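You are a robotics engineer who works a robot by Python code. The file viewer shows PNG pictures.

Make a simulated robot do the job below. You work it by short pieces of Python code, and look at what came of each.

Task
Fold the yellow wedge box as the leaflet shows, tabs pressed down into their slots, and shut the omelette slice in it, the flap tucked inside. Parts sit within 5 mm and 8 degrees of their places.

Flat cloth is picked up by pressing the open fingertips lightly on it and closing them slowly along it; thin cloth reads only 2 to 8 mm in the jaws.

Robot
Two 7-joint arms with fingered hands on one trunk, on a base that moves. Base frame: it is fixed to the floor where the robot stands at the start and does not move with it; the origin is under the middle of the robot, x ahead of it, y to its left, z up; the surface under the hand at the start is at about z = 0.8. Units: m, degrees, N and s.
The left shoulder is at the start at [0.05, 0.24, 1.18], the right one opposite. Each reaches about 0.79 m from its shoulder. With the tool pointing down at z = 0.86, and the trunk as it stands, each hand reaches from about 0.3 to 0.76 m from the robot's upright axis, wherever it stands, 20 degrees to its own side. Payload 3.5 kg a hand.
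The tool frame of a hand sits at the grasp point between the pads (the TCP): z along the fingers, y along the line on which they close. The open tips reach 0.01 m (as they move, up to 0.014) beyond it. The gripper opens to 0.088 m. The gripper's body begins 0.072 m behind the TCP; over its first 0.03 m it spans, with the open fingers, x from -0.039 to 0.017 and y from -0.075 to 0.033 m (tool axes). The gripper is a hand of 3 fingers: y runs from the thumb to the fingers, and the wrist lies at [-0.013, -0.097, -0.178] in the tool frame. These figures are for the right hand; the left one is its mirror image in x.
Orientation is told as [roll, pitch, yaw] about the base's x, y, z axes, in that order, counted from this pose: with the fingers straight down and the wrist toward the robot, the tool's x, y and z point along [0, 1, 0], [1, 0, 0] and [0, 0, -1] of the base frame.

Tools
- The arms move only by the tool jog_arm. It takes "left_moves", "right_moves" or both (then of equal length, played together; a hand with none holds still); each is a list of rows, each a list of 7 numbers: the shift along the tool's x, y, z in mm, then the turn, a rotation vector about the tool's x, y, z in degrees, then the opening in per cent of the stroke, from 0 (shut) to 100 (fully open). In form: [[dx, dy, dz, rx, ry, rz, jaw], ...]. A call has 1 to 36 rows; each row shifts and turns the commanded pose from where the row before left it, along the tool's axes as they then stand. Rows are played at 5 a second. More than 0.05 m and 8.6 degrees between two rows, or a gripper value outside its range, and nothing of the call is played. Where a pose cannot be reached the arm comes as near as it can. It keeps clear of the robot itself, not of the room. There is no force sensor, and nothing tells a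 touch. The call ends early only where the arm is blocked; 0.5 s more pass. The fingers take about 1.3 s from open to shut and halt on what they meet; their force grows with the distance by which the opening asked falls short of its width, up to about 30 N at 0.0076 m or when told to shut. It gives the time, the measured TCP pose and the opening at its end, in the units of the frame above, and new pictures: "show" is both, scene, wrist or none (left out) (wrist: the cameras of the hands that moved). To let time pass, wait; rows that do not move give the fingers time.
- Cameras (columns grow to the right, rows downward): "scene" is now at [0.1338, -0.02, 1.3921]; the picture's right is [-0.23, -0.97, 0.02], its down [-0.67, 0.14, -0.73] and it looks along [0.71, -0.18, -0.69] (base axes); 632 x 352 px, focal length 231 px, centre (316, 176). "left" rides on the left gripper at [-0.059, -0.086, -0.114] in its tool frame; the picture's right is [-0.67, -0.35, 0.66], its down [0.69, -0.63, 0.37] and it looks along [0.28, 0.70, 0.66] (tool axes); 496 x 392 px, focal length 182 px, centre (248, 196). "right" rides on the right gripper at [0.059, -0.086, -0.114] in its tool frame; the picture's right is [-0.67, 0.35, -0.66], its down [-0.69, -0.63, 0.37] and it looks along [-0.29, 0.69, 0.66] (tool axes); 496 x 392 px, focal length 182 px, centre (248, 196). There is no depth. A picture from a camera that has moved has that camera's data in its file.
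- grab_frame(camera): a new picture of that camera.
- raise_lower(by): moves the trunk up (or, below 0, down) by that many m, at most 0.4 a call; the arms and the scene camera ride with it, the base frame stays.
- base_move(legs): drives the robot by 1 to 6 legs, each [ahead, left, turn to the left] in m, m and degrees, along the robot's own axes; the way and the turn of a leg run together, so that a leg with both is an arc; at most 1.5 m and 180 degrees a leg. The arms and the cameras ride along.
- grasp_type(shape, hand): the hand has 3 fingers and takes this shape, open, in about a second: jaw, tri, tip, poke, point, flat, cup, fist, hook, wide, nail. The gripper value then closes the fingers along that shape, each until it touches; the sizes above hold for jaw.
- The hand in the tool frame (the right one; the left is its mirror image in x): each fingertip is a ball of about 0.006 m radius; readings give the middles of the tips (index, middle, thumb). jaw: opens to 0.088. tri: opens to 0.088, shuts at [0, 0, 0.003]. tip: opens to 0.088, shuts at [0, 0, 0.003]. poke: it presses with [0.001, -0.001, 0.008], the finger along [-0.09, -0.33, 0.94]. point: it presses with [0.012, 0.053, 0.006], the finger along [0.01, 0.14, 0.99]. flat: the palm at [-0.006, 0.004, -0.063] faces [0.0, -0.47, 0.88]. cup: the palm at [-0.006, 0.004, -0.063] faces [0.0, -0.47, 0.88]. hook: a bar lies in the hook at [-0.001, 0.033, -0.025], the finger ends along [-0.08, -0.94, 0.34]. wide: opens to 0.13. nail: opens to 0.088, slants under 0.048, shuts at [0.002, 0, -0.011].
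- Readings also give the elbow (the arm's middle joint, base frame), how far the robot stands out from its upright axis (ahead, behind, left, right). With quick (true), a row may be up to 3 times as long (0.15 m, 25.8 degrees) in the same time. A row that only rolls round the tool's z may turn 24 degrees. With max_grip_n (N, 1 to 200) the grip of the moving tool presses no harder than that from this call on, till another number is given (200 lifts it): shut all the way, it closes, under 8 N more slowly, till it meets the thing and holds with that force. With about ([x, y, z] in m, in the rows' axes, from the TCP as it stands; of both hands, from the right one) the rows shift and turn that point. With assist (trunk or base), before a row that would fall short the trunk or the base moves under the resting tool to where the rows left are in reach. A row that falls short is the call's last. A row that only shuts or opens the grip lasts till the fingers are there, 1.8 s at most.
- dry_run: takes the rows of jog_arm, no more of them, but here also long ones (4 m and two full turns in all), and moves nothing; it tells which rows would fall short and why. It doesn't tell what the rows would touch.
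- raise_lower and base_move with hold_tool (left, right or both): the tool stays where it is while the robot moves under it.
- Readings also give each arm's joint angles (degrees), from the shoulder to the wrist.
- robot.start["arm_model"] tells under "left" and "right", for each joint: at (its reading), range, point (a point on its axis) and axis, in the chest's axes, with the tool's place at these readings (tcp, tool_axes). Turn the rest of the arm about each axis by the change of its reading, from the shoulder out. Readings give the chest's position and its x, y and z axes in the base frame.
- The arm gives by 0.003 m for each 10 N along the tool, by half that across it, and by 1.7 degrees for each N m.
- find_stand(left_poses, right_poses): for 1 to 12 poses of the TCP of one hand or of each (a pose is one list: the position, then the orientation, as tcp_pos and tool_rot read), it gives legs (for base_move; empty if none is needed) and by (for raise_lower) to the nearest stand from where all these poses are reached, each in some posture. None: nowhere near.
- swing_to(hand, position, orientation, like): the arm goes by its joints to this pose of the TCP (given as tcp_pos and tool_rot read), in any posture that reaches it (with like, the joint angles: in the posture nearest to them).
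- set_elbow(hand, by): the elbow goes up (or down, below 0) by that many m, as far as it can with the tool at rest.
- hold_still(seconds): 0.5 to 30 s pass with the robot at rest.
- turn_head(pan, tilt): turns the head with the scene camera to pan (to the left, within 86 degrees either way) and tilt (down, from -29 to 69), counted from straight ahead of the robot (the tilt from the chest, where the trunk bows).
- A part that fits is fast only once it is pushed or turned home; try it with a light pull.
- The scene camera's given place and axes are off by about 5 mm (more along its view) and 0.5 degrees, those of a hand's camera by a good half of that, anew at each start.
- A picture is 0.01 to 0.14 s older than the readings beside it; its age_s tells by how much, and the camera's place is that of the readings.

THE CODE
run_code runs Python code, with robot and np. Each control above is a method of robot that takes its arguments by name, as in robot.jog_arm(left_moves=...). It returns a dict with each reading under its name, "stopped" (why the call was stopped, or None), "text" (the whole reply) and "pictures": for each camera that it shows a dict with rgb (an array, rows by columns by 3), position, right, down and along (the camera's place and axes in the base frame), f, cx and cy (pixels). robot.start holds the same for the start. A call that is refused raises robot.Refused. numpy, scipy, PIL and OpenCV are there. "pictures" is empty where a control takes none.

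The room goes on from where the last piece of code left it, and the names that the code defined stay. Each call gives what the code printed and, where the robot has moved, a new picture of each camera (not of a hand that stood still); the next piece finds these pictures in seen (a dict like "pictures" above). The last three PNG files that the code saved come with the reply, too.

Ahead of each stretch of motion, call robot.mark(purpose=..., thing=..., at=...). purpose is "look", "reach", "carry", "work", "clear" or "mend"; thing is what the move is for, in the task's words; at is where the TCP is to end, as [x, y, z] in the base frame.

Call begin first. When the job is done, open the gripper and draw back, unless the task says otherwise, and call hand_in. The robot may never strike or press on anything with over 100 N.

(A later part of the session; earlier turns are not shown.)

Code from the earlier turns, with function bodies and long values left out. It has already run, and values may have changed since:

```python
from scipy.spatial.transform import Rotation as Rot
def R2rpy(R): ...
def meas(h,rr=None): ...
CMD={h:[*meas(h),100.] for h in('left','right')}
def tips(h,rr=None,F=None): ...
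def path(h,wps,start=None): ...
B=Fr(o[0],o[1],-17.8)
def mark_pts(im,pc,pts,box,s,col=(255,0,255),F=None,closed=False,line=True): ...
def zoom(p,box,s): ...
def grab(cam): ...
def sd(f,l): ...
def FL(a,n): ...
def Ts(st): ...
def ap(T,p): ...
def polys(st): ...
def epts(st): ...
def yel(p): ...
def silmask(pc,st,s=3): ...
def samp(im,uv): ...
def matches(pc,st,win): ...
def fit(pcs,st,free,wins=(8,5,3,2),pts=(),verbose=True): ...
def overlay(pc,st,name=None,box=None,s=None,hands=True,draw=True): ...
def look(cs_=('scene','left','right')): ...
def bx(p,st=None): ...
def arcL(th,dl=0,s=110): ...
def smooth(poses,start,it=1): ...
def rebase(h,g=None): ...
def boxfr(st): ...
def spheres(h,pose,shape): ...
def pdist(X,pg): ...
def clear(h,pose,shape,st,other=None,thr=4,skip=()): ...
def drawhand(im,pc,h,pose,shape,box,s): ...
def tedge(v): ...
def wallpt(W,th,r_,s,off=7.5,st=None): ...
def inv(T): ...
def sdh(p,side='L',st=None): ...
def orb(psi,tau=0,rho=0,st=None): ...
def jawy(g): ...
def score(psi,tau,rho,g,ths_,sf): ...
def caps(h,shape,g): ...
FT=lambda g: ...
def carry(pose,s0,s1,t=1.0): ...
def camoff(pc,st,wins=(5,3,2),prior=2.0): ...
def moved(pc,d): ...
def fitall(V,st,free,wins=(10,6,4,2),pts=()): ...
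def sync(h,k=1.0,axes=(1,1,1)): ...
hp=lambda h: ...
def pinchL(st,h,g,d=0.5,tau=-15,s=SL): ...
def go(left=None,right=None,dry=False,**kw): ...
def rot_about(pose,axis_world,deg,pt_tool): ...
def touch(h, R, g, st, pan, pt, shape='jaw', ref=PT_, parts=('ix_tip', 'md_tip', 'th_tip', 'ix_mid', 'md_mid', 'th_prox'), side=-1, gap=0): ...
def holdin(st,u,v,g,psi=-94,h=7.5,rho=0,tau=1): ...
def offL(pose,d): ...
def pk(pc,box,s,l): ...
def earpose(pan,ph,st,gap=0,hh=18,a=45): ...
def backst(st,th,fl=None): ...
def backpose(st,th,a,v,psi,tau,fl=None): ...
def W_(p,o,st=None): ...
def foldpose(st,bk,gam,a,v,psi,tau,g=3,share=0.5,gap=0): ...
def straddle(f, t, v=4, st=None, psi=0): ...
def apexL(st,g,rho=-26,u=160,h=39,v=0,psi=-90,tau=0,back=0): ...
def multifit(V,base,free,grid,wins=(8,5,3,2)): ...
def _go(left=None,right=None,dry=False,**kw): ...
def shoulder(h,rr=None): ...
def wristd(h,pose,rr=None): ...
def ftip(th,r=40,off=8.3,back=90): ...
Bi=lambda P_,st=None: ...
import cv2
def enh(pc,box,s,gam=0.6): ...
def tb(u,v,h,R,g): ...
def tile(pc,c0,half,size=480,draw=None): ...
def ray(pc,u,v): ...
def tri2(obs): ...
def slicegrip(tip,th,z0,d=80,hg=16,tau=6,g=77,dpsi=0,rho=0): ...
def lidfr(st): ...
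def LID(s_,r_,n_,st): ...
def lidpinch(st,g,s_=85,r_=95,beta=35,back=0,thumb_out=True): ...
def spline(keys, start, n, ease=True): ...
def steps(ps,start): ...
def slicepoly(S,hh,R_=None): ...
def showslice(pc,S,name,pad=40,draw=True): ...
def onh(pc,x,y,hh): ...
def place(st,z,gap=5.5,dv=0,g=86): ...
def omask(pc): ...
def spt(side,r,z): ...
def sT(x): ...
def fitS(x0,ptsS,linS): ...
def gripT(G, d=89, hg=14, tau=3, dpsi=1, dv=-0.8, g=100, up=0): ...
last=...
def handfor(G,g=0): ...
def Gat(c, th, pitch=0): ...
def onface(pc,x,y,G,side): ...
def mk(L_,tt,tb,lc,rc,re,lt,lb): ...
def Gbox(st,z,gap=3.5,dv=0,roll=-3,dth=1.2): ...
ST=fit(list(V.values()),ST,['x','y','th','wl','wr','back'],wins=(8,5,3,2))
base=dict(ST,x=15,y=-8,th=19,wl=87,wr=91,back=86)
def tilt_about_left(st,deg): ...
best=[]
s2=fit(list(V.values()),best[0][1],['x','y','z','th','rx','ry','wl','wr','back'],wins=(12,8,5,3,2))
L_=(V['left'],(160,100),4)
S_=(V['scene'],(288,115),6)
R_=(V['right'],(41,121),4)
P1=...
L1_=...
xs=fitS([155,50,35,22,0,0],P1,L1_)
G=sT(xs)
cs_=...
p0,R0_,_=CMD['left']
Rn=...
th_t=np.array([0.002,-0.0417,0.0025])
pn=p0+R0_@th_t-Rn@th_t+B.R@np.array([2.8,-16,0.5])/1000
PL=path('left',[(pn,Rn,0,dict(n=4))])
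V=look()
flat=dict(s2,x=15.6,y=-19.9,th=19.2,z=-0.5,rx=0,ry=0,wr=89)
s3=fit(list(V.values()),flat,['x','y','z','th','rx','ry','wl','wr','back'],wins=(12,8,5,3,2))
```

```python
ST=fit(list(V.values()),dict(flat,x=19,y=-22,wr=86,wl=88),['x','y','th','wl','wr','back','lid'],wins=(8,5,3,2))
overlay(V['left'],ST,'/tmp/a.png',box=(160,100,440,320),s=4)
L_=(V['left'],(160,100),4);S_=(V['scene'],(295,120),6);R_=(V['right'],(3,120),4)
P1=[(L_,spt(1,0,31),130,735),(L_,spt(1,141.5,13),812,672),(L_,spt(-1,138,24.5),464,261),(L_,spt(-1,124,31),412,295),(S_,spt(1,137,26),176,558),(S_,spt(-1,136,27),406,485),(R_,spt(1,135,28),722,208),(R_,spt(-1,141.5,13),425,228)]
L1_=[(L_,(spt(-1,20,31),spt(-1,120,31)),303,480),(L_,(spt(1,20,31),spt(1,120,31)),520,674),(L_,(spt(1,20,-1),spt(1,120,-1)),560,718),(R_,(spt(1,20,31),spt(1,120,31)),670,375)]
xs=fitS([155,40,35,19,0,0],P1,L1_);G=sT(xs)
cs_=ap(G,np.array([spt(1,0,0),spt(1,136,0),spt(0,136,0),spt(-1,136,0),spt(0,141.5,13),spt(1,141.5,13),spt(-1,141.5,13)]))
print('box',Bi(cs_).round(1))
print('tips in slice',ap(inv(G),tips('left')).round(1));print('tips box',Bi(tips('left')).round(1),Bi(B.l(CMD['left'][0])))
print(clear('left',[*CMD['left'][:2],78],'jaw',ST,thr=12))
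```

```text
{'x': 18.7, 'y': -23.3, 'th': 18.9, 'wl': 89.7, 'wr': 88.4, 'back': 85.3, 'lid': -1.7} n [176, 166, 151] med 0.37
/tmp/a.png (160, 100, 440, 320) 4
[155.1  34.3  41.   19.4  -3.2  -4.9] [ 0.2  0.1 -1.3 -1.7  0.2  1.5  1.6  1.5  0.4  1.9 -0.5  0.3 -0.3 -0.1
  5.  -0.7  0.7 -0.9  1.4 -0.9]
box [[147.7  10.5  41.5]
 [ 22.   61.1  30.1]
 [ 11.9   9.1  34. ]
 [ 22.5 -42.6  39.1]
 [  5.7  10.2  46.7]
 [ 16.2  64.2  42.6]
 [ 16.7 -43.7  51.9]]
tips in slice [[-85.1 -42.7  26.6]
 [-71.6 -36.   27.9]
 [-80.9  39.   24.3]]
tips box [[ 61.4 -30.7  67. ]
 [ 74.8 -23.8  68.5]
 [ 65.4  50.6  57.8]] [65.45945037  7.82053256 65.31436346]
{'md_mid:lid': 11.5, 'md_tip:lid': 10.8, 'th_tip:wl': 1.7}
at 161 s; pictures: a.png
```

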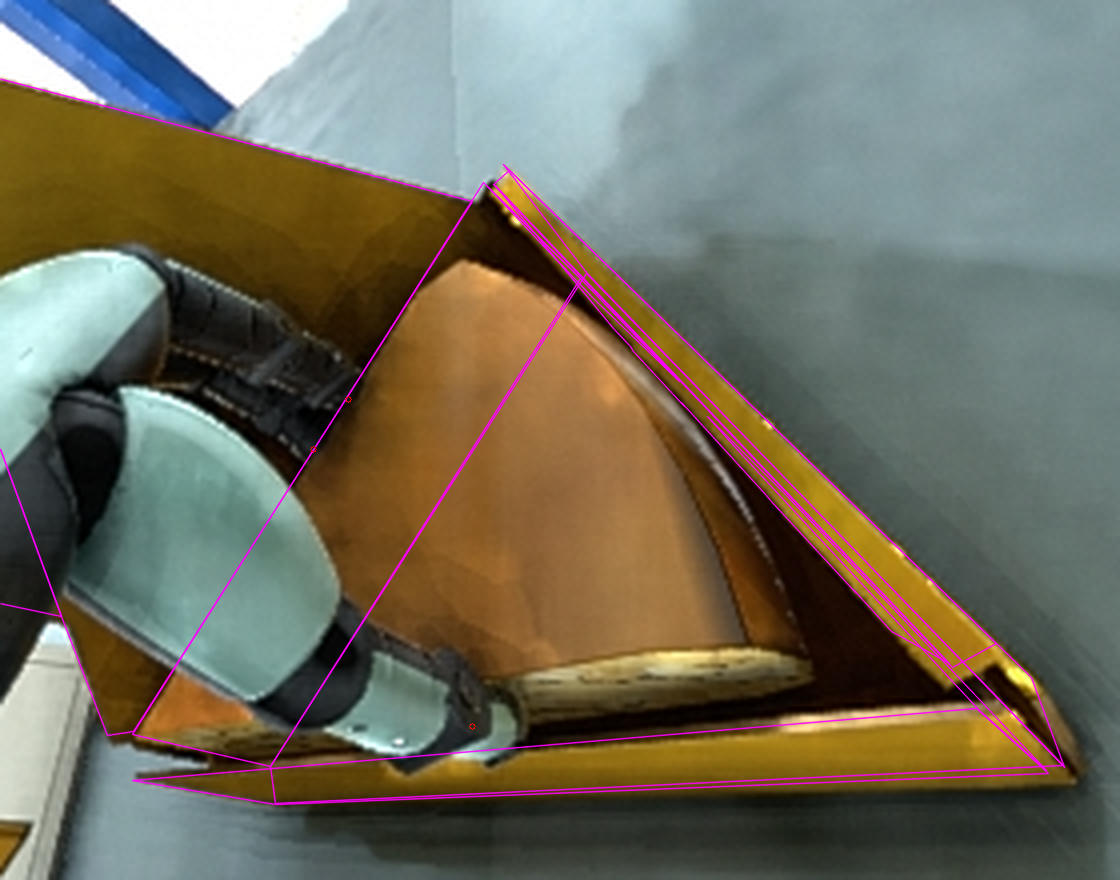

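```python
p0,R0_,_=CMD['left'];Gb=Ts(ST)['floor'][:3,:3]
dB=lambda d: B.R@Gb@np.array(d,float)/1000
Rn=Rot.from_rotvec(B.R@Gb@np.radians([1.0,2.5,0])).as_matrix()@R0_
print(R2rpy(R0_),R2rpy(Rn))
PL=path('left',[(p0+dB([1,-9,-1]),Rn,0,dict(n=2)),(p0+dB([1.5,-10,-11]),Rn,0,dict(n=2))])
robot.mark(purpose='carry',thing='omelette slice into the box',at=(p0+dB([1.5,-9,-33])).tolist())
go(left=PL)
V=look()
s3=fit(list(V.values()),ST,['x','y','th','wl','wr','back','lid'],wins=(8,5,3,2))
overlay(V['left'],s3,'/tmp/a.png',box=(160,100,440,320),s=4);overlay(V['scene'],s3,'/tmp/b.png',draw=False);overlay(V['right'],s3,'/tmp/c.png')
print(Bi(tips('left'),s3).round(1))
```

```text
[  0.30204697  -8.09995173 -86.21849903] [ -2.16588123  -6.97551563 -85.89469362]
t 161.9 stopped None
left tcp [82.5 -2.2 66.5] err [-0.3  1.5 12.7] rot err [0.8 0.5 0.3] open 0.0677 q [46.6, 13.2, -38.7, 87.6, 72.0, -78.1, 7.7]
   tips [[92.3, -40.7, 66.2], [102.7, -29.8, 67.4], [68.9, 37.5, 59.6]] tool [[-0.0053, 0.0391, 0.0047], [0.0084, 0.0331, 0.0023], [0.0025, -0.0424, 0.0023]]
right tcp [ 48.1 -66.6 199.5] err [-0.2 -0.7 -0.6] rot err [0.2 0.1 0. ] open 0.0517 q [44.0, 68.0, -38.7, 113.7, 137.7, -61.1, -105.0]
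   tips [[24.5, -45.2, 192.6], [30.4, -37.3, 203.6], [73.8, -87.6, 198.5]] tool [[0.0052, 0.0321, 0.0029], [-0.0095, 0.033, 0.0038], [-0.0001, -0.033, 0.0034]]
{'x': 22.4, 'y': -27.6, 'th': 17.6, 'wl': 92.2, 'wr': 87.9, 'back': 85.4, 'lid': -0.9} n [153, 157, 151] med 0.37
/tmp/a.png (160, 100, 440, 320) 4
/tmp/b.png (296, 119, 405, 255) 6
/tmp/c.png (0, 117, 235, 334) 4
[[ 62.6 -33.6  66.7]
 [ 75.9 -26.4  67.9]
 [ 63.9  48.   60.1]]
at 162 s; pictures: scene, left, a.png, b.png, c.png
```

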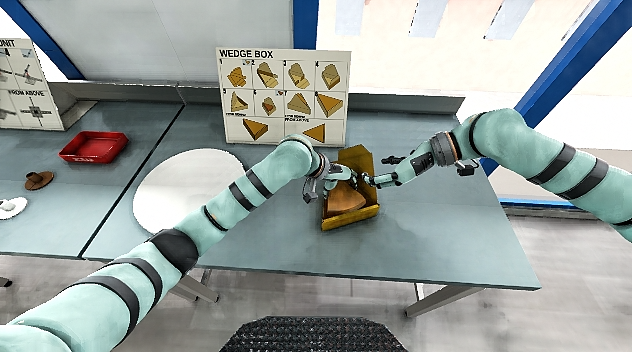

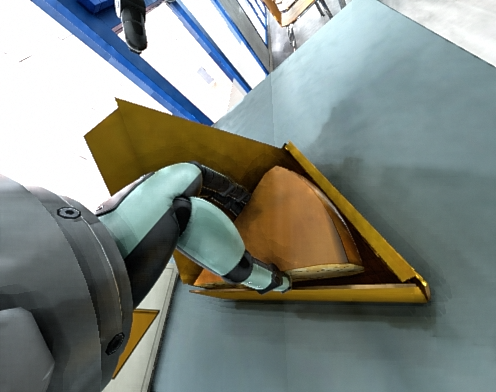

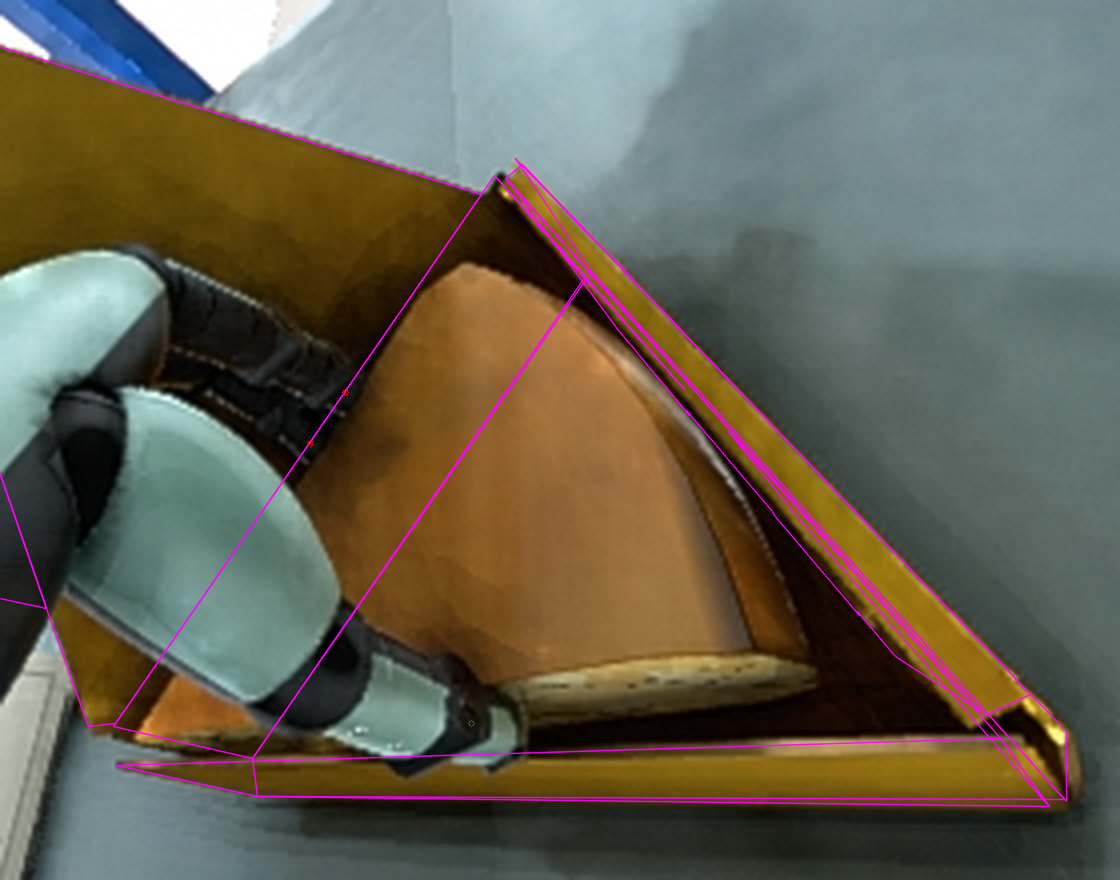

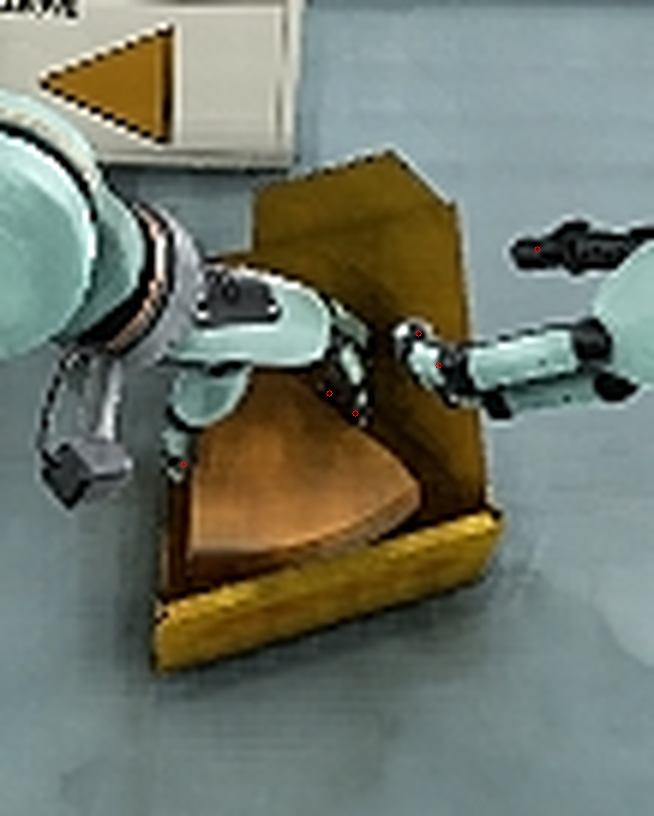

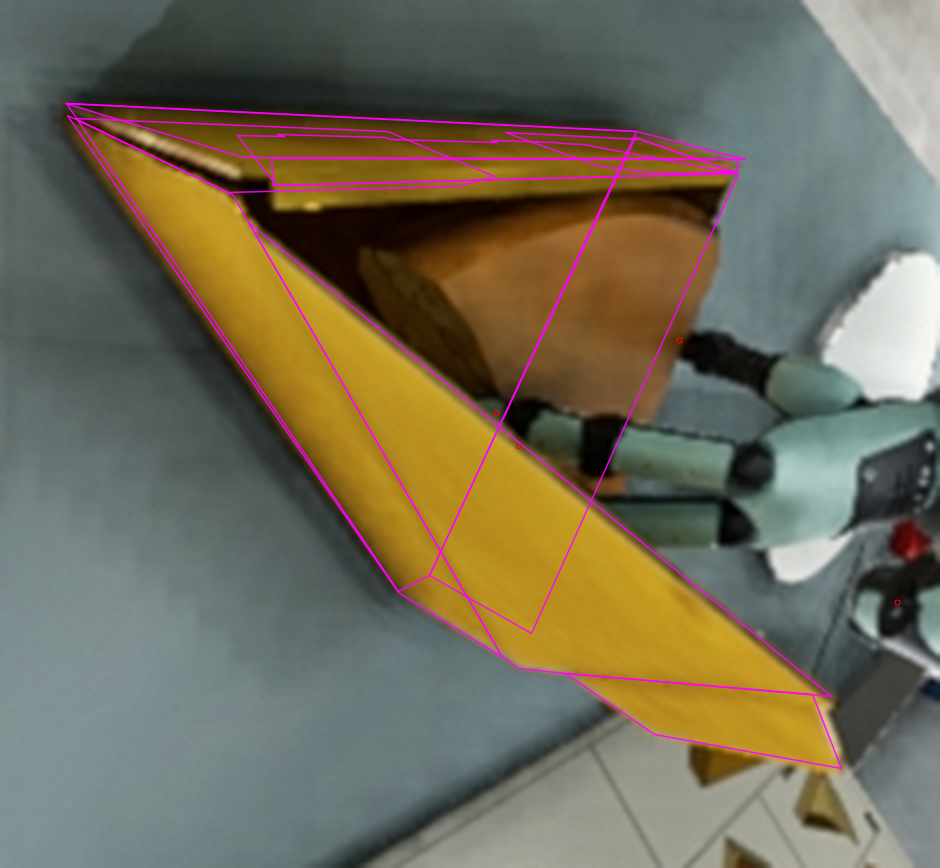

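```python
ST=s3;Gb=Ts(ST)['floor'][:3,:3]
p0,R0_,_=CMD['left']
PL=path('left',[(p0+dB([0,0,17.5]),R0_,0,dict(n=2)),(p0+dB([0,0,17.5]),R0_,0,dict(n=1)),(p0+dB([0,-6,17]),R0_,0,dict(n=2))])
robot.mark(purpose='mend',thing='thumb off the wall edge of the box',at=PL[-1][0].tolist())
go(left=PL)
V=look()
s3=fit(list(V.values()),ST,['x','y','th','wl','wr','back','lid'],wins=(8,5,3,2))
overlay(V['left'],s3,'/tmp/a.png',box=(160,100,440,320),s=4);overlay(V['scene'],s3,'/tmp/b.png',draw=False,box=(300,160,380,235),s=12);overlay(V['right'],s3,'/tmp/c.png')
print(Bi(tips('left'),s3).round(1))
print(clear('left',[*CMD['left'][:2],78],'jaw',s3,thr=12))
```

```text
t 163.5 stopped None
left tcp [85.6 -9.2 71.7] err [1.  0.2 0.9] rot err [-0.7  0.2  0.2] open 0.0667 q [46.6, 13.1, -38.4, 88.6, 71.8, -77.1, 7.7]
   tips [[95.9, -48.7, 71.8], [105.8, -36.8, 73.4], [71.6, 27.5, 64.7]] tool [[-0.0051, 0.0401, 0.0055], [0.0084, 0.0331, 0.0023], [0.001, -0.0399, 0.0017]]
right tcp [ 49.6 -65.9 198.9] err [ 1.3 -0.  -1.2] rot err [0.2 0.2 0.1] open 0.0517 q [43.9, 68.4, -38.5, 114.3, 137.5, -60.8, -104.8]
   tips [[25.9, -44.5, 192.1], [31.8, -36.6, 203.1], [75.3, -86.8, 197.9]] tool [[0.0052, 0.0321, 0.0029], [-0.0095, 0.033, 0.0038], [-0.0001, -0.033, 0.0034]]
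{'x': 22.8, 'y': -30.1, 'th': 17.7, 'wl': 88.9, 'wr': 87.4, 'back': 86.0, 'lid': -0.7} n [167, 142, 141] med 0.38
/tmp/a.png (160, 100, 440, 320) 4
/tmp/b.png (300, 160, 380, 235) 12
/tmp/c.png (0, 118, 234, 335) 4
[[ 64.  -39.9  72.3]
 [ 77.  -31.6  73.9]
 [ 64.   40.1  65.2]]
{'ix_mid:lid': 10.5, 'ix_tip:lid': 10.3, 'md_mid:lid': 5.8, 'md_prox:lid': 9.1, 'md_tip:lid': 5.6, 'th_tip:wl': 11.8}
at 164 s; pictures: scene, left, a.png, b.png, c.png
```

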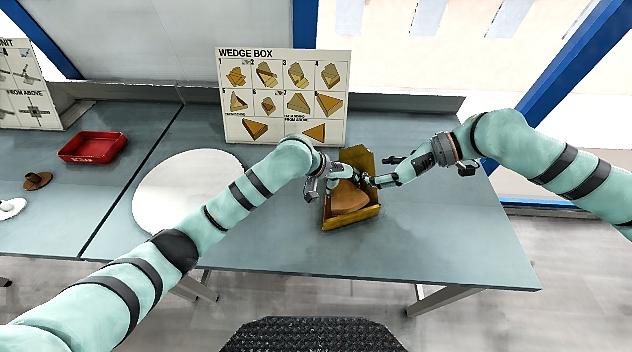

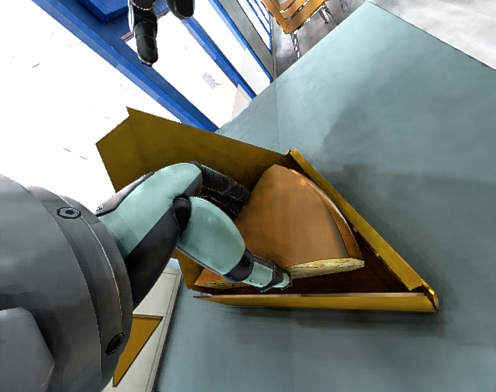

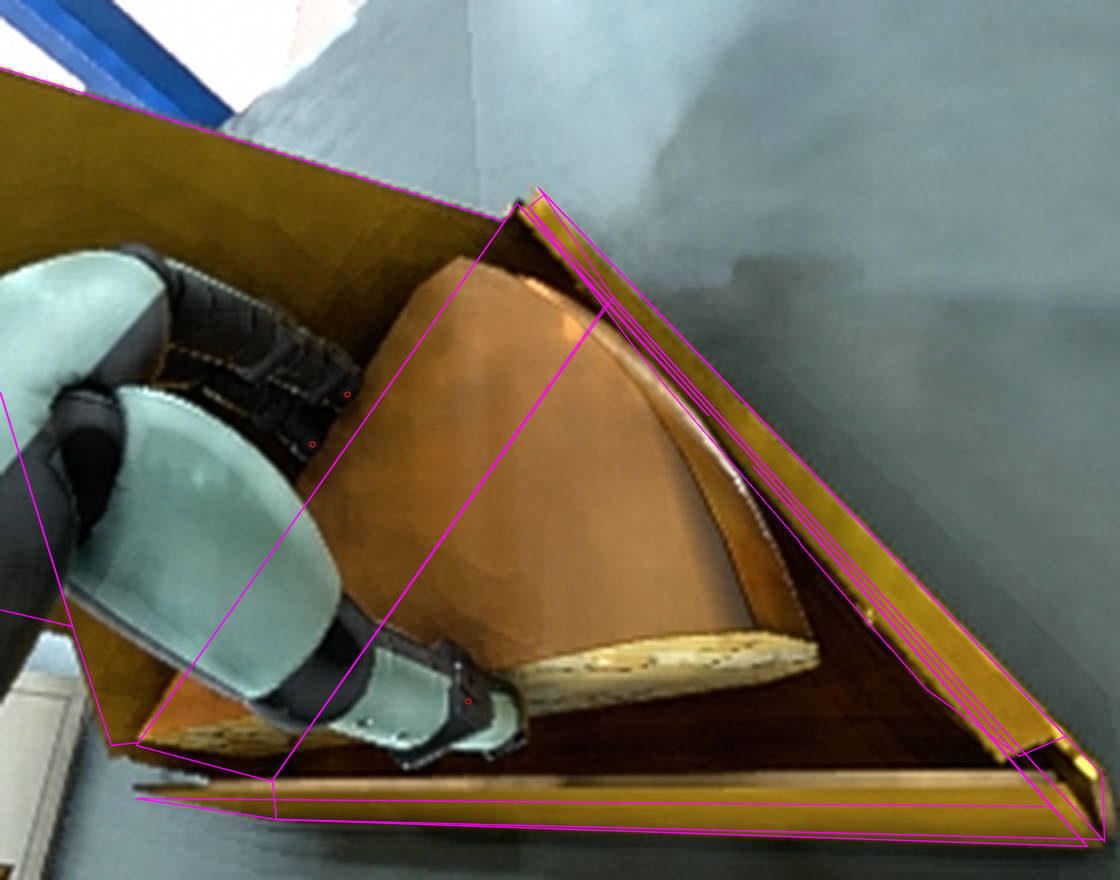

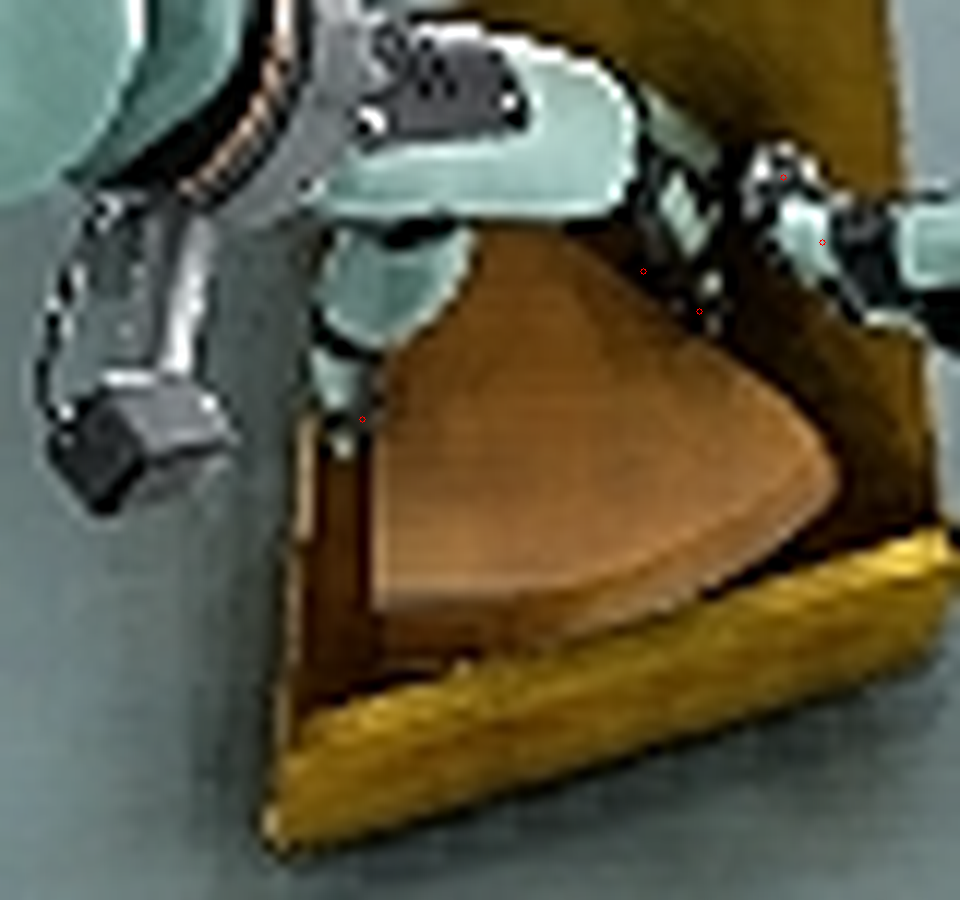

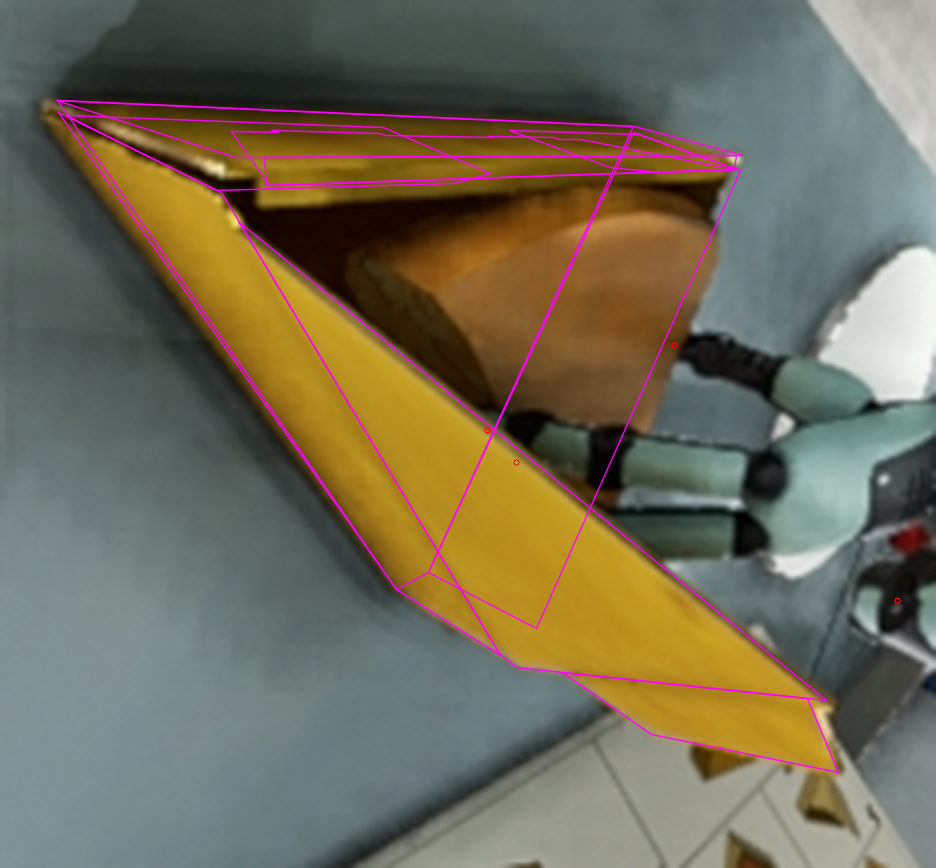

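```python
ST=s3;Gb=Ts(ST)['floor'][:3,:3]
p0,R0_,_=CMD['left']
Rn=Rot.from_rotvec([0,0,np.radians(-2)]).as_matrix()@R0_
robot.mark(purpose='carry',thing='omelette slice into the box',at=(p0+dB([1,0,-37])).tolist())
go(left=path('left',[(p0+dB([0.5,0,-14]),Rn,0,dict(n=2))]))
ez=(meas('left')[0]-CMD['left'][0])[2]*1000
if ez<4:
    go(left=path('left',[(p0+dB([1,0,-27]),Rn,0,dict(n=2))]))
    ez=(meas('left')[0]-CMD['left'][0])[2]*1000
    if ez<4: go(left=path('left',[(p0+dB([1.5,0,-37.5]),Rn,0,dict(n=2))]))
V=look()
s3=fit(list(V.values()),ST,['x','y','th','wl','wr','back','lid'],wins=(8,5,3,2))
overlay(V['left'],s3,'/tmp/a.png',box=(160,80,460,320),s=4,draw=False);overlay(V['scene'],s3,'/tmp/b.png',draw=False,box=(300,160,390,240),s=11);overlay(V['right'],s3,'/tmp/c.png')
print(Bi(tips('left'),s3).round(1))
```

```text
t 164.2 stopped None
left tcp [ 85.2 -10.5  57.1] err [ 0.2 -1.2  0.3] rot err [-0.7  0.1  0.2] open 0.0667 q [46.2, 12.7, -38.8, 86.0, 72.9, -75.4, 3.1]
   tips [[94.1, -50.3, 57.2], [104.4, -38.8, 58.8], [73.1, 27.2, 49.7]] tool [[-0.0051, 0.0401, 0.0055], [0.0084, 0.0331, 0.0023], [0.0017, -0.0402, 0.002]]
right tcp [ 49.7 -65.9 198.7] err [ 1.4 -0.  -1.4] rot err [0.2 0.2 0.1] open 0.0517 q [43.9, 68.4, -38.5, 114.3, 137.5, -60.8, -104.8]
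   tips [[26.0, -44.5, 191.9], [31.9, -36.6, 202.9], [75.4, -86.8, 197.7]] tool [[0.0052, 0.0321, 0.0029], [-0.0095, 0.033, 0.0038], [-0.0001, -0.033, 0.0034]]
t 165.0 stopped None
left tcp [84.9 -9.4 45. ] err [-0.6 -0.3  1.2] rot err [-0.7  0.   0.4] open 0.0667 q [45.3, 12.5, -39.1, 84.6, 72.2, -73.7, 1.1]
   tips [[93.9, -49.2, 45.1], [105.1, -39.3, 45.7], [73.4, 28.6, 37.4]] tool [[-0.0051, 0.0401, 0.0055], [0.0088, 0.0348, 0.0036], [0.0025, -0.0403, 0.0022]]
right tcp [ 49.3 -66.  198.7] err [ 1.  -0.1 -1.4] rot err [0.2 0.2 0.1] open 0.0517 q [43.9, 68.4, -38.5, 114.3, 137.5, -60.8, -104.8]
   tips [[25.6, -44.6, 191.9], [31.5, -36.7, 202.9], [75.0, -86.9, 197.7]] tool [[0.0052, 0.0321, 0.0029], [-0.0095, 0.033, 0.0038], [-0.0001, -0.033, 0.0034]]
t 165.7 stopped None
left tcp [84.8 -7.3 36.6] err [-1.2  1.8  3.3] rot err [-0.9 -0.1  0.5] open 0.0667 q [44.7, 12.1, -39.3, 83.3, 71.5, -72.1, -0.7]
   tips [[93.9, -47.0, 36.8], [105.3, -35.4, 38.4], [73.3, 30.7, 28.8]] tool [[-0.0051, 0.0401, 0.0055], [0.0095, 0.0334, 0.0024], [0.0025, -0.0403, 0.0022]]
right tcp [ 49.  -66.8 198.9] err [ 0.7 -0.9 -1.2] rot err [0.2 0.2 0.1] open 0.0517 q [43.9, 68.3, -38.5, 114.2, 137.6, -60.8, -104.8]
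   tips [[25.4, -45.4, 192.1], [31.2, -37.5, 203.1], [74.8, -87.7, 197.9]] tool [[0.0052, 0.0321, 0.0029], [-0.0095, 0.033, 0.0038], [-0.0001, -0.033, 0.0034]]
{'x': 21.7, 'y': -28.5, 'th': 17.2, 'wl': 90.3, 'wr': 86.6, 'back': 86.5, 'lid': -3.3} n [147, 143, 149] med 0.32
/tmp/a.png (160, 80, 460, 320) 4
/tmp/b.png (300, 160, 390, 240) 11
/tmp/c.png (0, 117, 229, 345) 4
[[ 63.6 -39.   37.3]
 [ 77.9 -31.2  38.9]
 [ 66.8  41.4  29.3]]
at 166 s; pictures: scene, left, a.png, b.png, c.png
```

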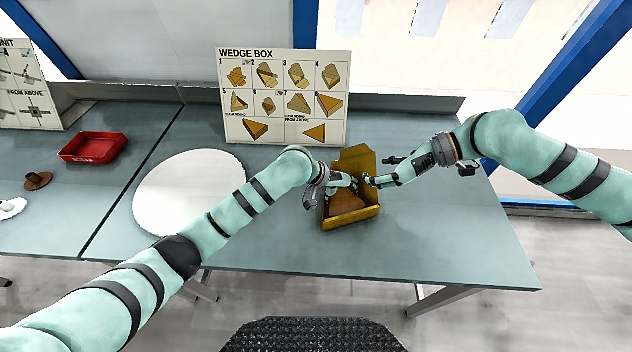

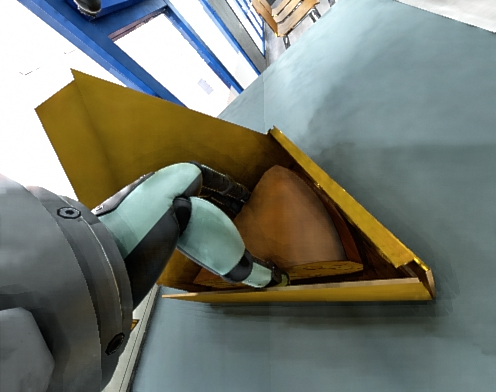

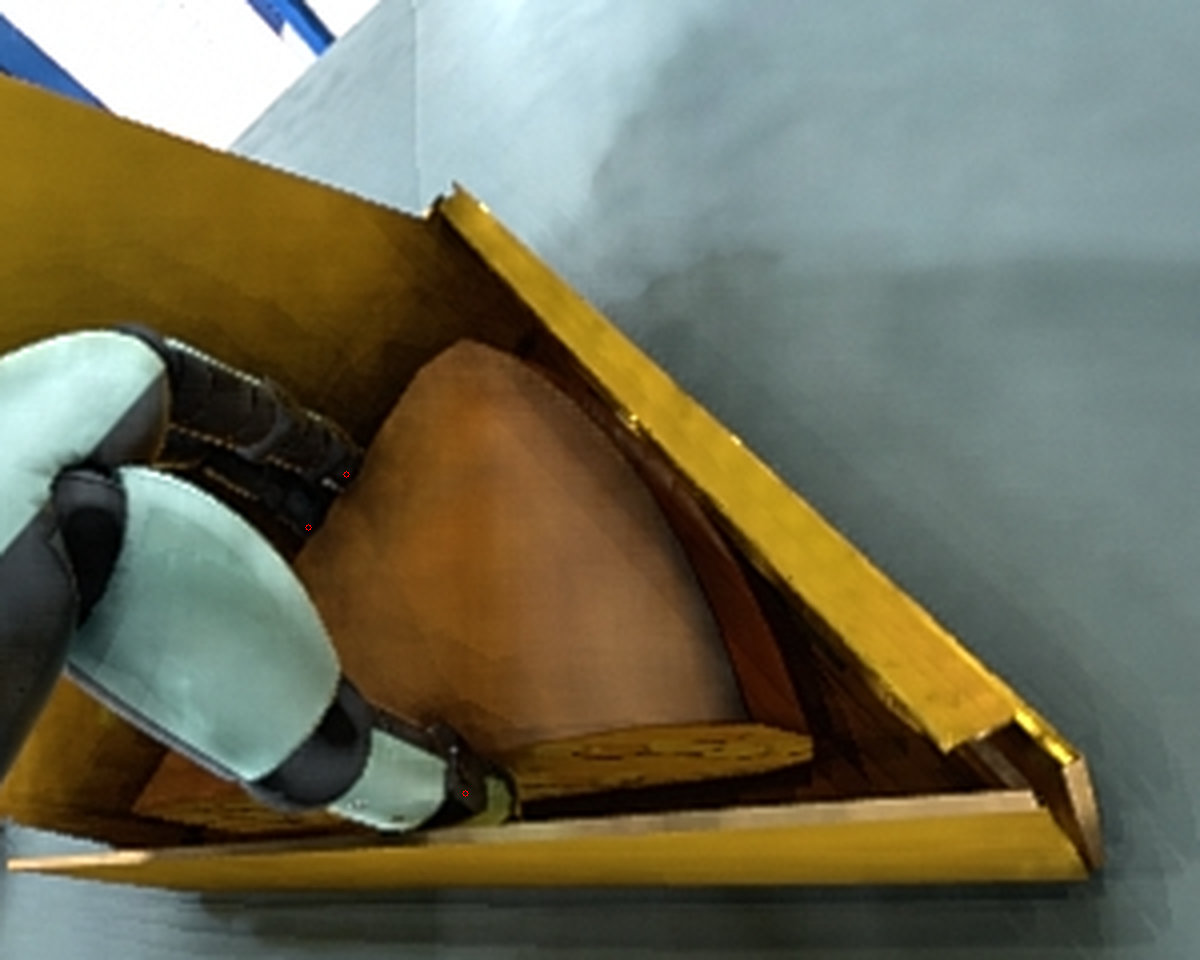

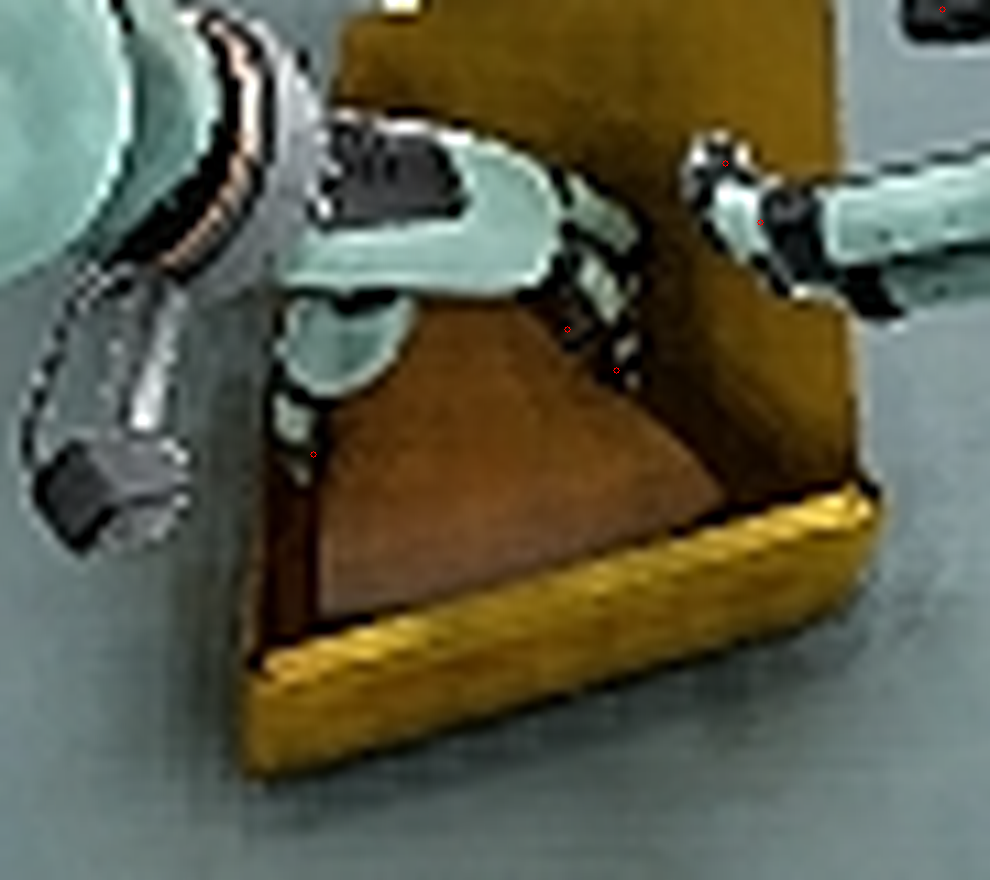

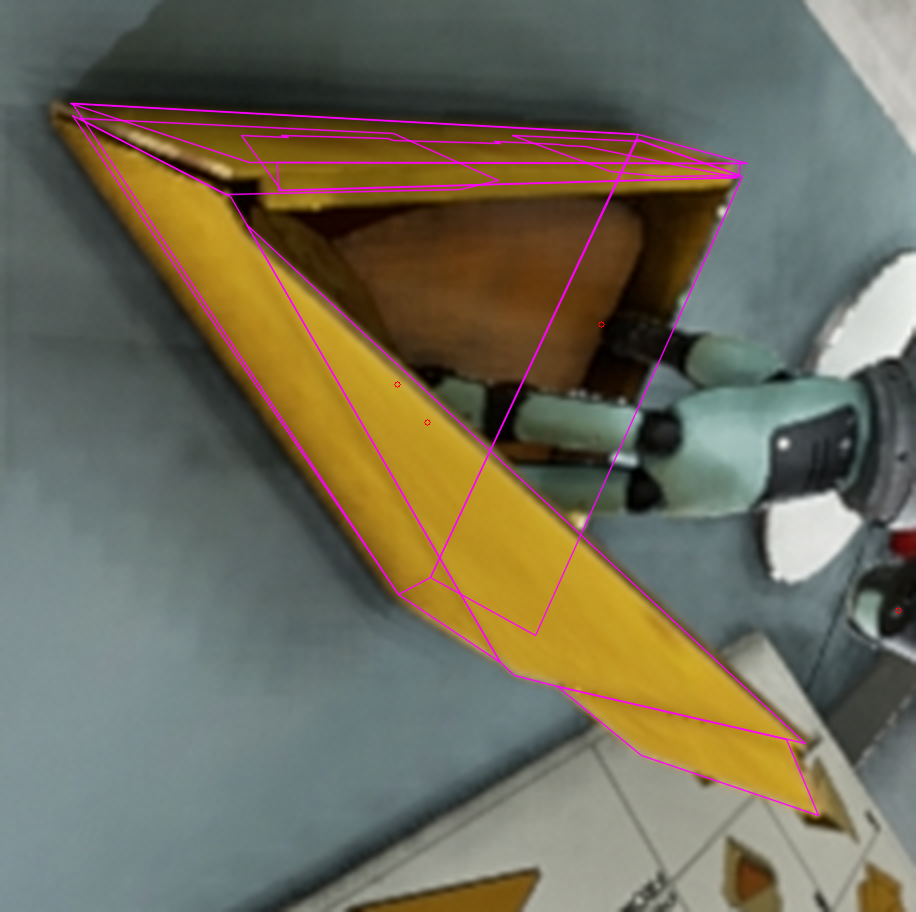

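```python
ST=s3;Gb=Ts(ST)['floor'][:3,:3]
p0,R0_,_=CMD['left']
PL=[[p0+dB([0,0,2]),R0_,0],[p0+dB([0,0,2]),R0_,83]]+[[p0+dB([0,0,2]),R0_,83]]*2
PL+=path('left',[(p0+dB([0,0,16]),R0_,82,dict(n=2)),(p0+dB([0,1,32]),R0_,66,dict(n=2)),(p0+dB([2,12,56]),R0_,55,dict(n=2))],start=PL[-1])
robot.mark(purpose='clear',thing='omelette slice',at=PL[-1][0].tolist())
go(left=PL)
V=look()
s3=fit(list(V.values()),ST,['x','y','th','wl','wr','back','lid'],wins=(8,5,3,2))
overlay(V['left'],s3,'/tmp/a.png',box=(160,100,460,340),s=4,draw=False);overlay(V['scene'],s3,'/tmp/b.png');overlay(V['right'],s3,'/tmp/c.png')
print(Bi(tips('left'),s3).round(1))
```

```text
t 168.2 stopped None
left tcp [83.3  4.1 90.5] err [-1.1  1.1  1.2] rot err [-0.7  0.1  0.4] open 0.0696 q [48.0, 16.3, -37.9, 91.5, 76.7, -79.8, 8.3]
   tips [[93.0, -37.0, 92.2], [103.6, -26.4, 91.7], [71.9, 39.1, 82.8]] tool [[-0.005, 0.0418, 0.0041], [0.0086, 0.0355, 0.0032], [0.0016, -0.0375, 0.0027]]
right tcp [ 49.2 -65.8 199.1] err [ 0.9  0.1 -1. ] rot err [0.2 0.2 0.1] open 0.0517 q [43.8, 68.4, -38.5, 114.3, 137.6, -60.8, -104.8]
   tips [[25.6, -44.4, 192.3], [31.4, -36.5, 203.3], [75.0, -86.7, 198.1]] tool [[0.0052, 0.0321, 0.0029], [-0.0095, 0.033, 0.0038], [-0.0001, -0.033, 0.0034]]
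{'x': 22.0, 'y': -26.5, 'th': 17.8, 'wl': 89.2, 'wr': 88.8, 'back': 86.4, 'lid': -2.5} n [164, 165, 143] med 0.25
/tmp/a.png (160, 100, 460, 340) 4
/tmp/b.png (296, 119, 405, 256) 6
/tmp/c.png (0, 119, 236, 334) 4
[[ 64.4 -31.7  92.7]
 [ 77.7 -24.8  92.2]
 [ 67.6  47.3  83.3]]
at 168 s; pictures: scene, left, a.png, b.png, c.png
```

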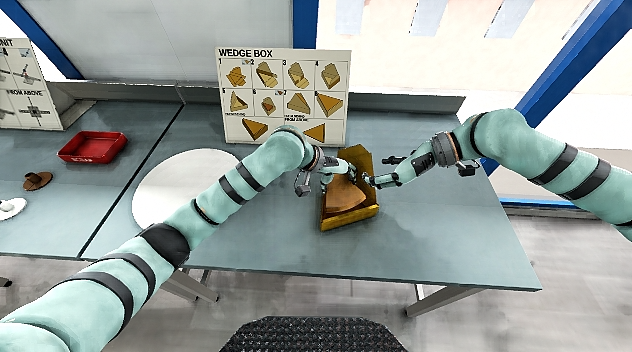

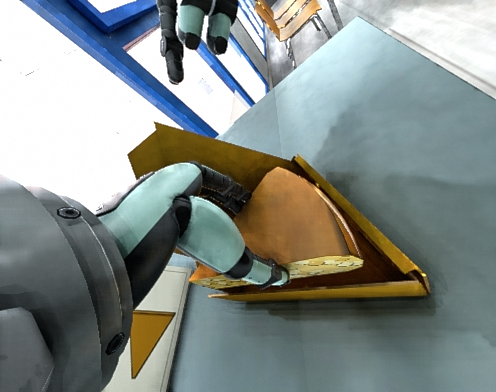

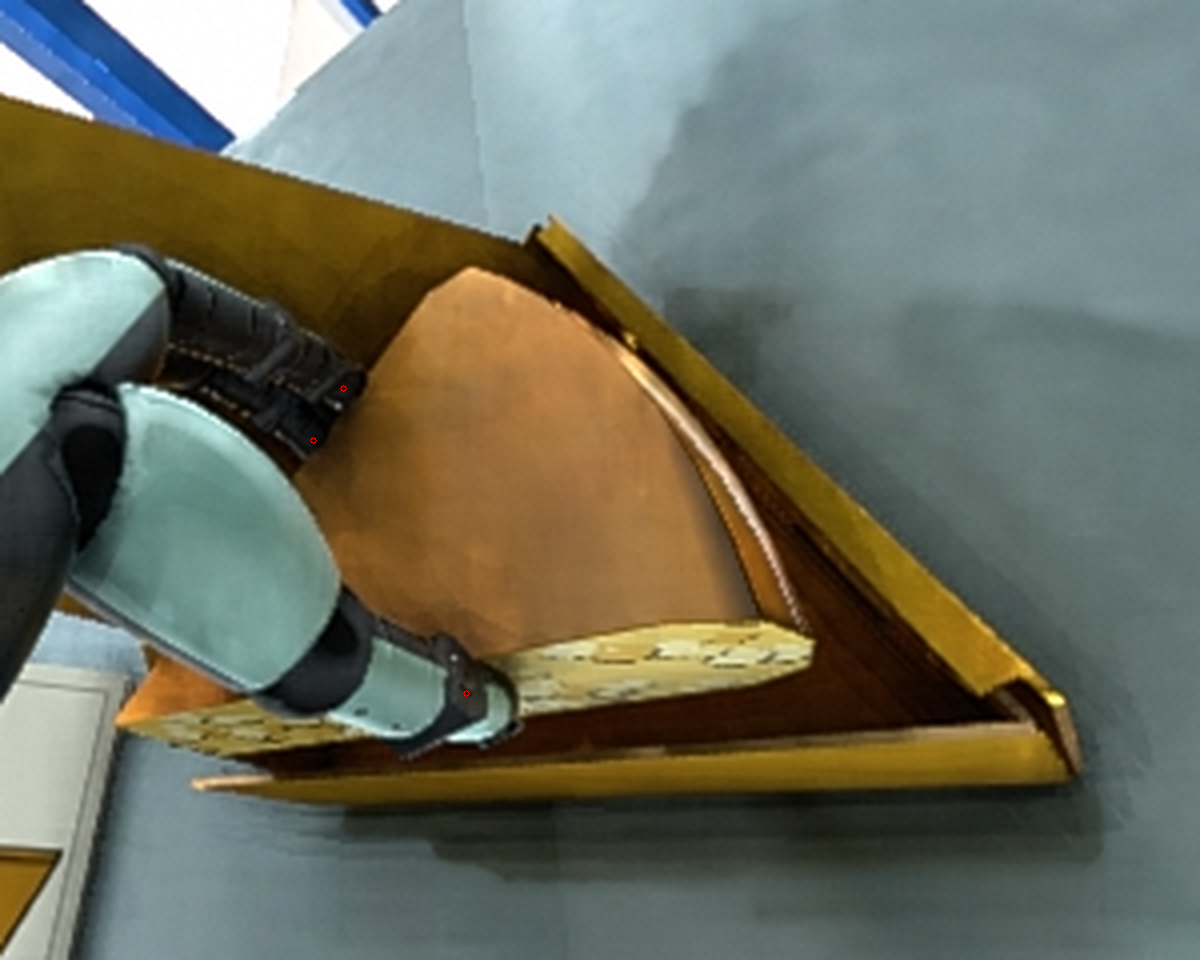

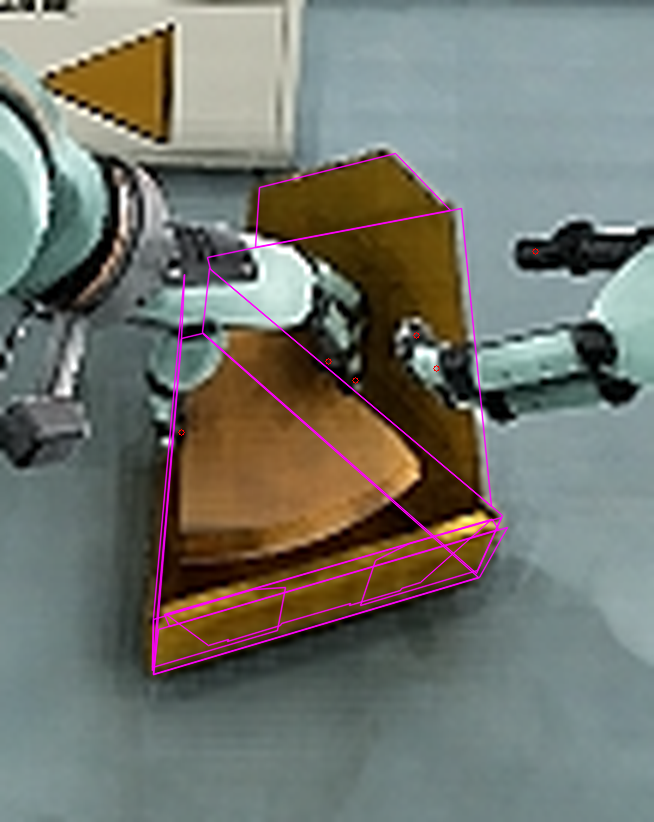

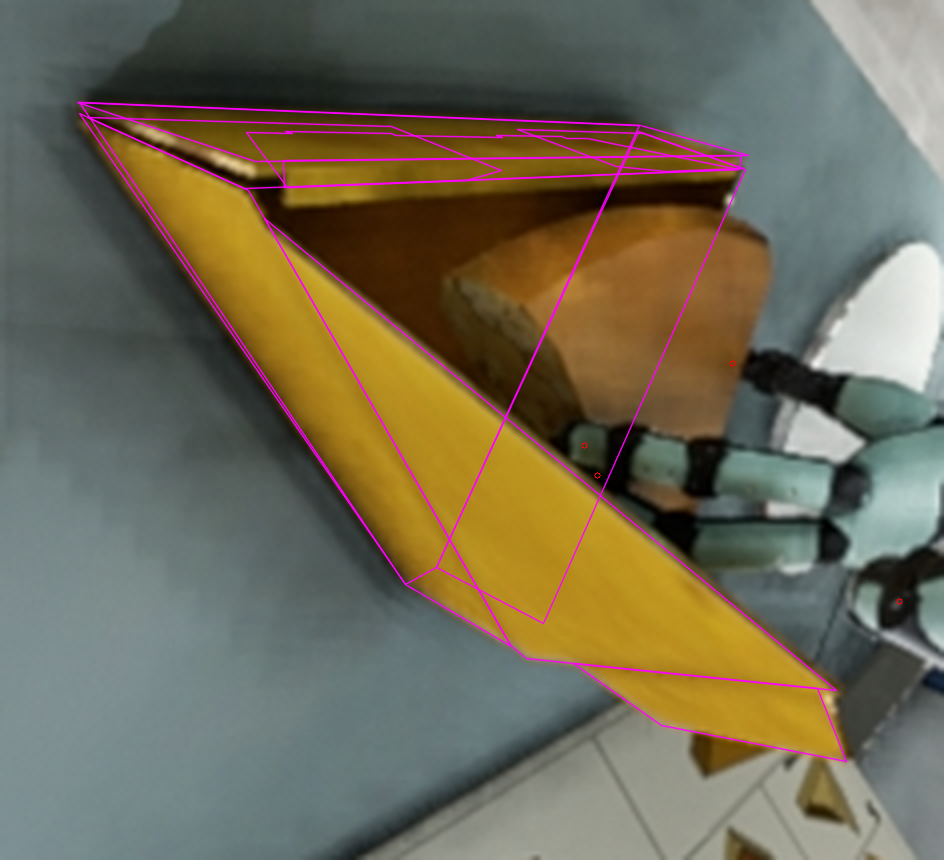

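```python
ST=s3;Gb=Ts(ST)['floor'][:3,:3]
p0,R0_,_=CMD['left'];print(Bi(B.l(p0)))
tb=lambda u,v,h,R,g: [B.w(bx((u,v,h))),R,g]
robot.mark(purpose='mend',thing='omelette slice, back down into the box',at=tb(67,2,35,R0_,0)[0].tolist())
go(left=path('left',[(*tb(67,2.5,76,R0_,55),dict(n=2)),(*tb(67,1.5,57,R0_,55),dict(n=2))]))
ez=(meas('left')[0]-CMD['left'][0])[2]*1000
if ez<4: go(left=path('left',[(*tb(67.5,1.5,36,R0_,55),dict(n=3))]))
V=look()
s3=fit(list(V.values()),ST,['x','y','th','wl','wr','back','lid'],wins=(8,5,3,2))
overlay(V['left'],s3,'/tmp/a.png',box=(160,80,460,320),s=4,draw=False);overlay(V['scene'],s3,'/tmp/b.png',draw=False,box=(300,160,390,240),s=11);overlay(V['right'],s3,'/tmp/c.png')
print(Bi(tips('left'),s3).round(1))
```

```text
[68.43812066  9.10327191 89.81436346]
t 169.3 stopped None
left tcp [83.6 -3.4 57.5] err [-1.7  1.2  1. ] rot err [-0.7  0.1  0.4] open 0.0697 q [46.0, 14.0, -39.3, 86.9, 73.5, -74.9, 3.3]
   tips [[93.3, -44.6, 59.2], [103.9, -34.0, 58.7], [73.6, 33.4, 50.1]] tool [[-0.005, 0.0418, 0.0041], [0.0086, 0.0355, 0.0032], [0.0035, -0.0387, 0.0022]]
right tcp [ 49.3 -66.1 199. ] err [ 1.  -0.2 -1.1] rot err [0.2 0.2 0.1] open 0.0517 q [43.9, 68.4, -38.5, 114.3, 137.5, -60.8, -104.8]
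   tips [[25.7, -44.7, 192.2], [31.5, -36.8, 203.2], [75.1, -87.0, 198.0]] tool [[0.0052, 0.0321, 0.0029], [-0.0095, 0.033, 0.0038], [-0.0001, -0.033, 0.0034]]
t 170.2 stopped None
left tcp [84.5 -3.7 36.9] err [-1.3  0.8  1.4] rot err [-0.7  0.1  0.4] open 0.0695 q [44.2, 12.5, -38.9, 84.4, 71.8, -73.0, -0.2]
   tips [[94.2, -44.8, 38.6], [105.6, -33.5, 38.5], [75.1, 32.3, 29.2]] tool [[-0.005, 0.0418, 0.0041], [0.0096, 0.0352, 0.0027], [0.0038, -0.0377, 0.0026]]
right tcp [ 49.  -66.1 199.1] err [ 0.7 -0.2 -1. ] rot err [0.2 0.2 0.1] open 0.0517 q [43.9, 68.4, -38.5, 114.3, 137.5, -60.8, -104.8]
   tips [[25.3, -44.7, 192.3], [31.2, -36.8, 203.3], [74.8, -87.0, 198.1]] tool [[0.0052, 0.0321, 0.0029], [-0.0095, 0.033, 0.0038], [-0.0001, -0.033, 0.0034]]
{'x': 20.7, 'y': -26.2, 'th': 17.2, 'wl': 90.0, 'wr': 87.5, 'back': 86.3, 'lid': -2.1} n [138, 148, 161] med 0.33
/tmp/a.png (160, 80, 460, 320) 4
/tmp/b.png (300, 160, 390, 240) 11
/tmp/c.png (0, 117, 234, 337) 4
[[ 64.7 -39.5  39.1]
 [ 79.  -32.1  39. ]
 [ 69.3  39.8  29.7]]
at 170 s; pictures: scene, left, a.png, b.png, c.png
```

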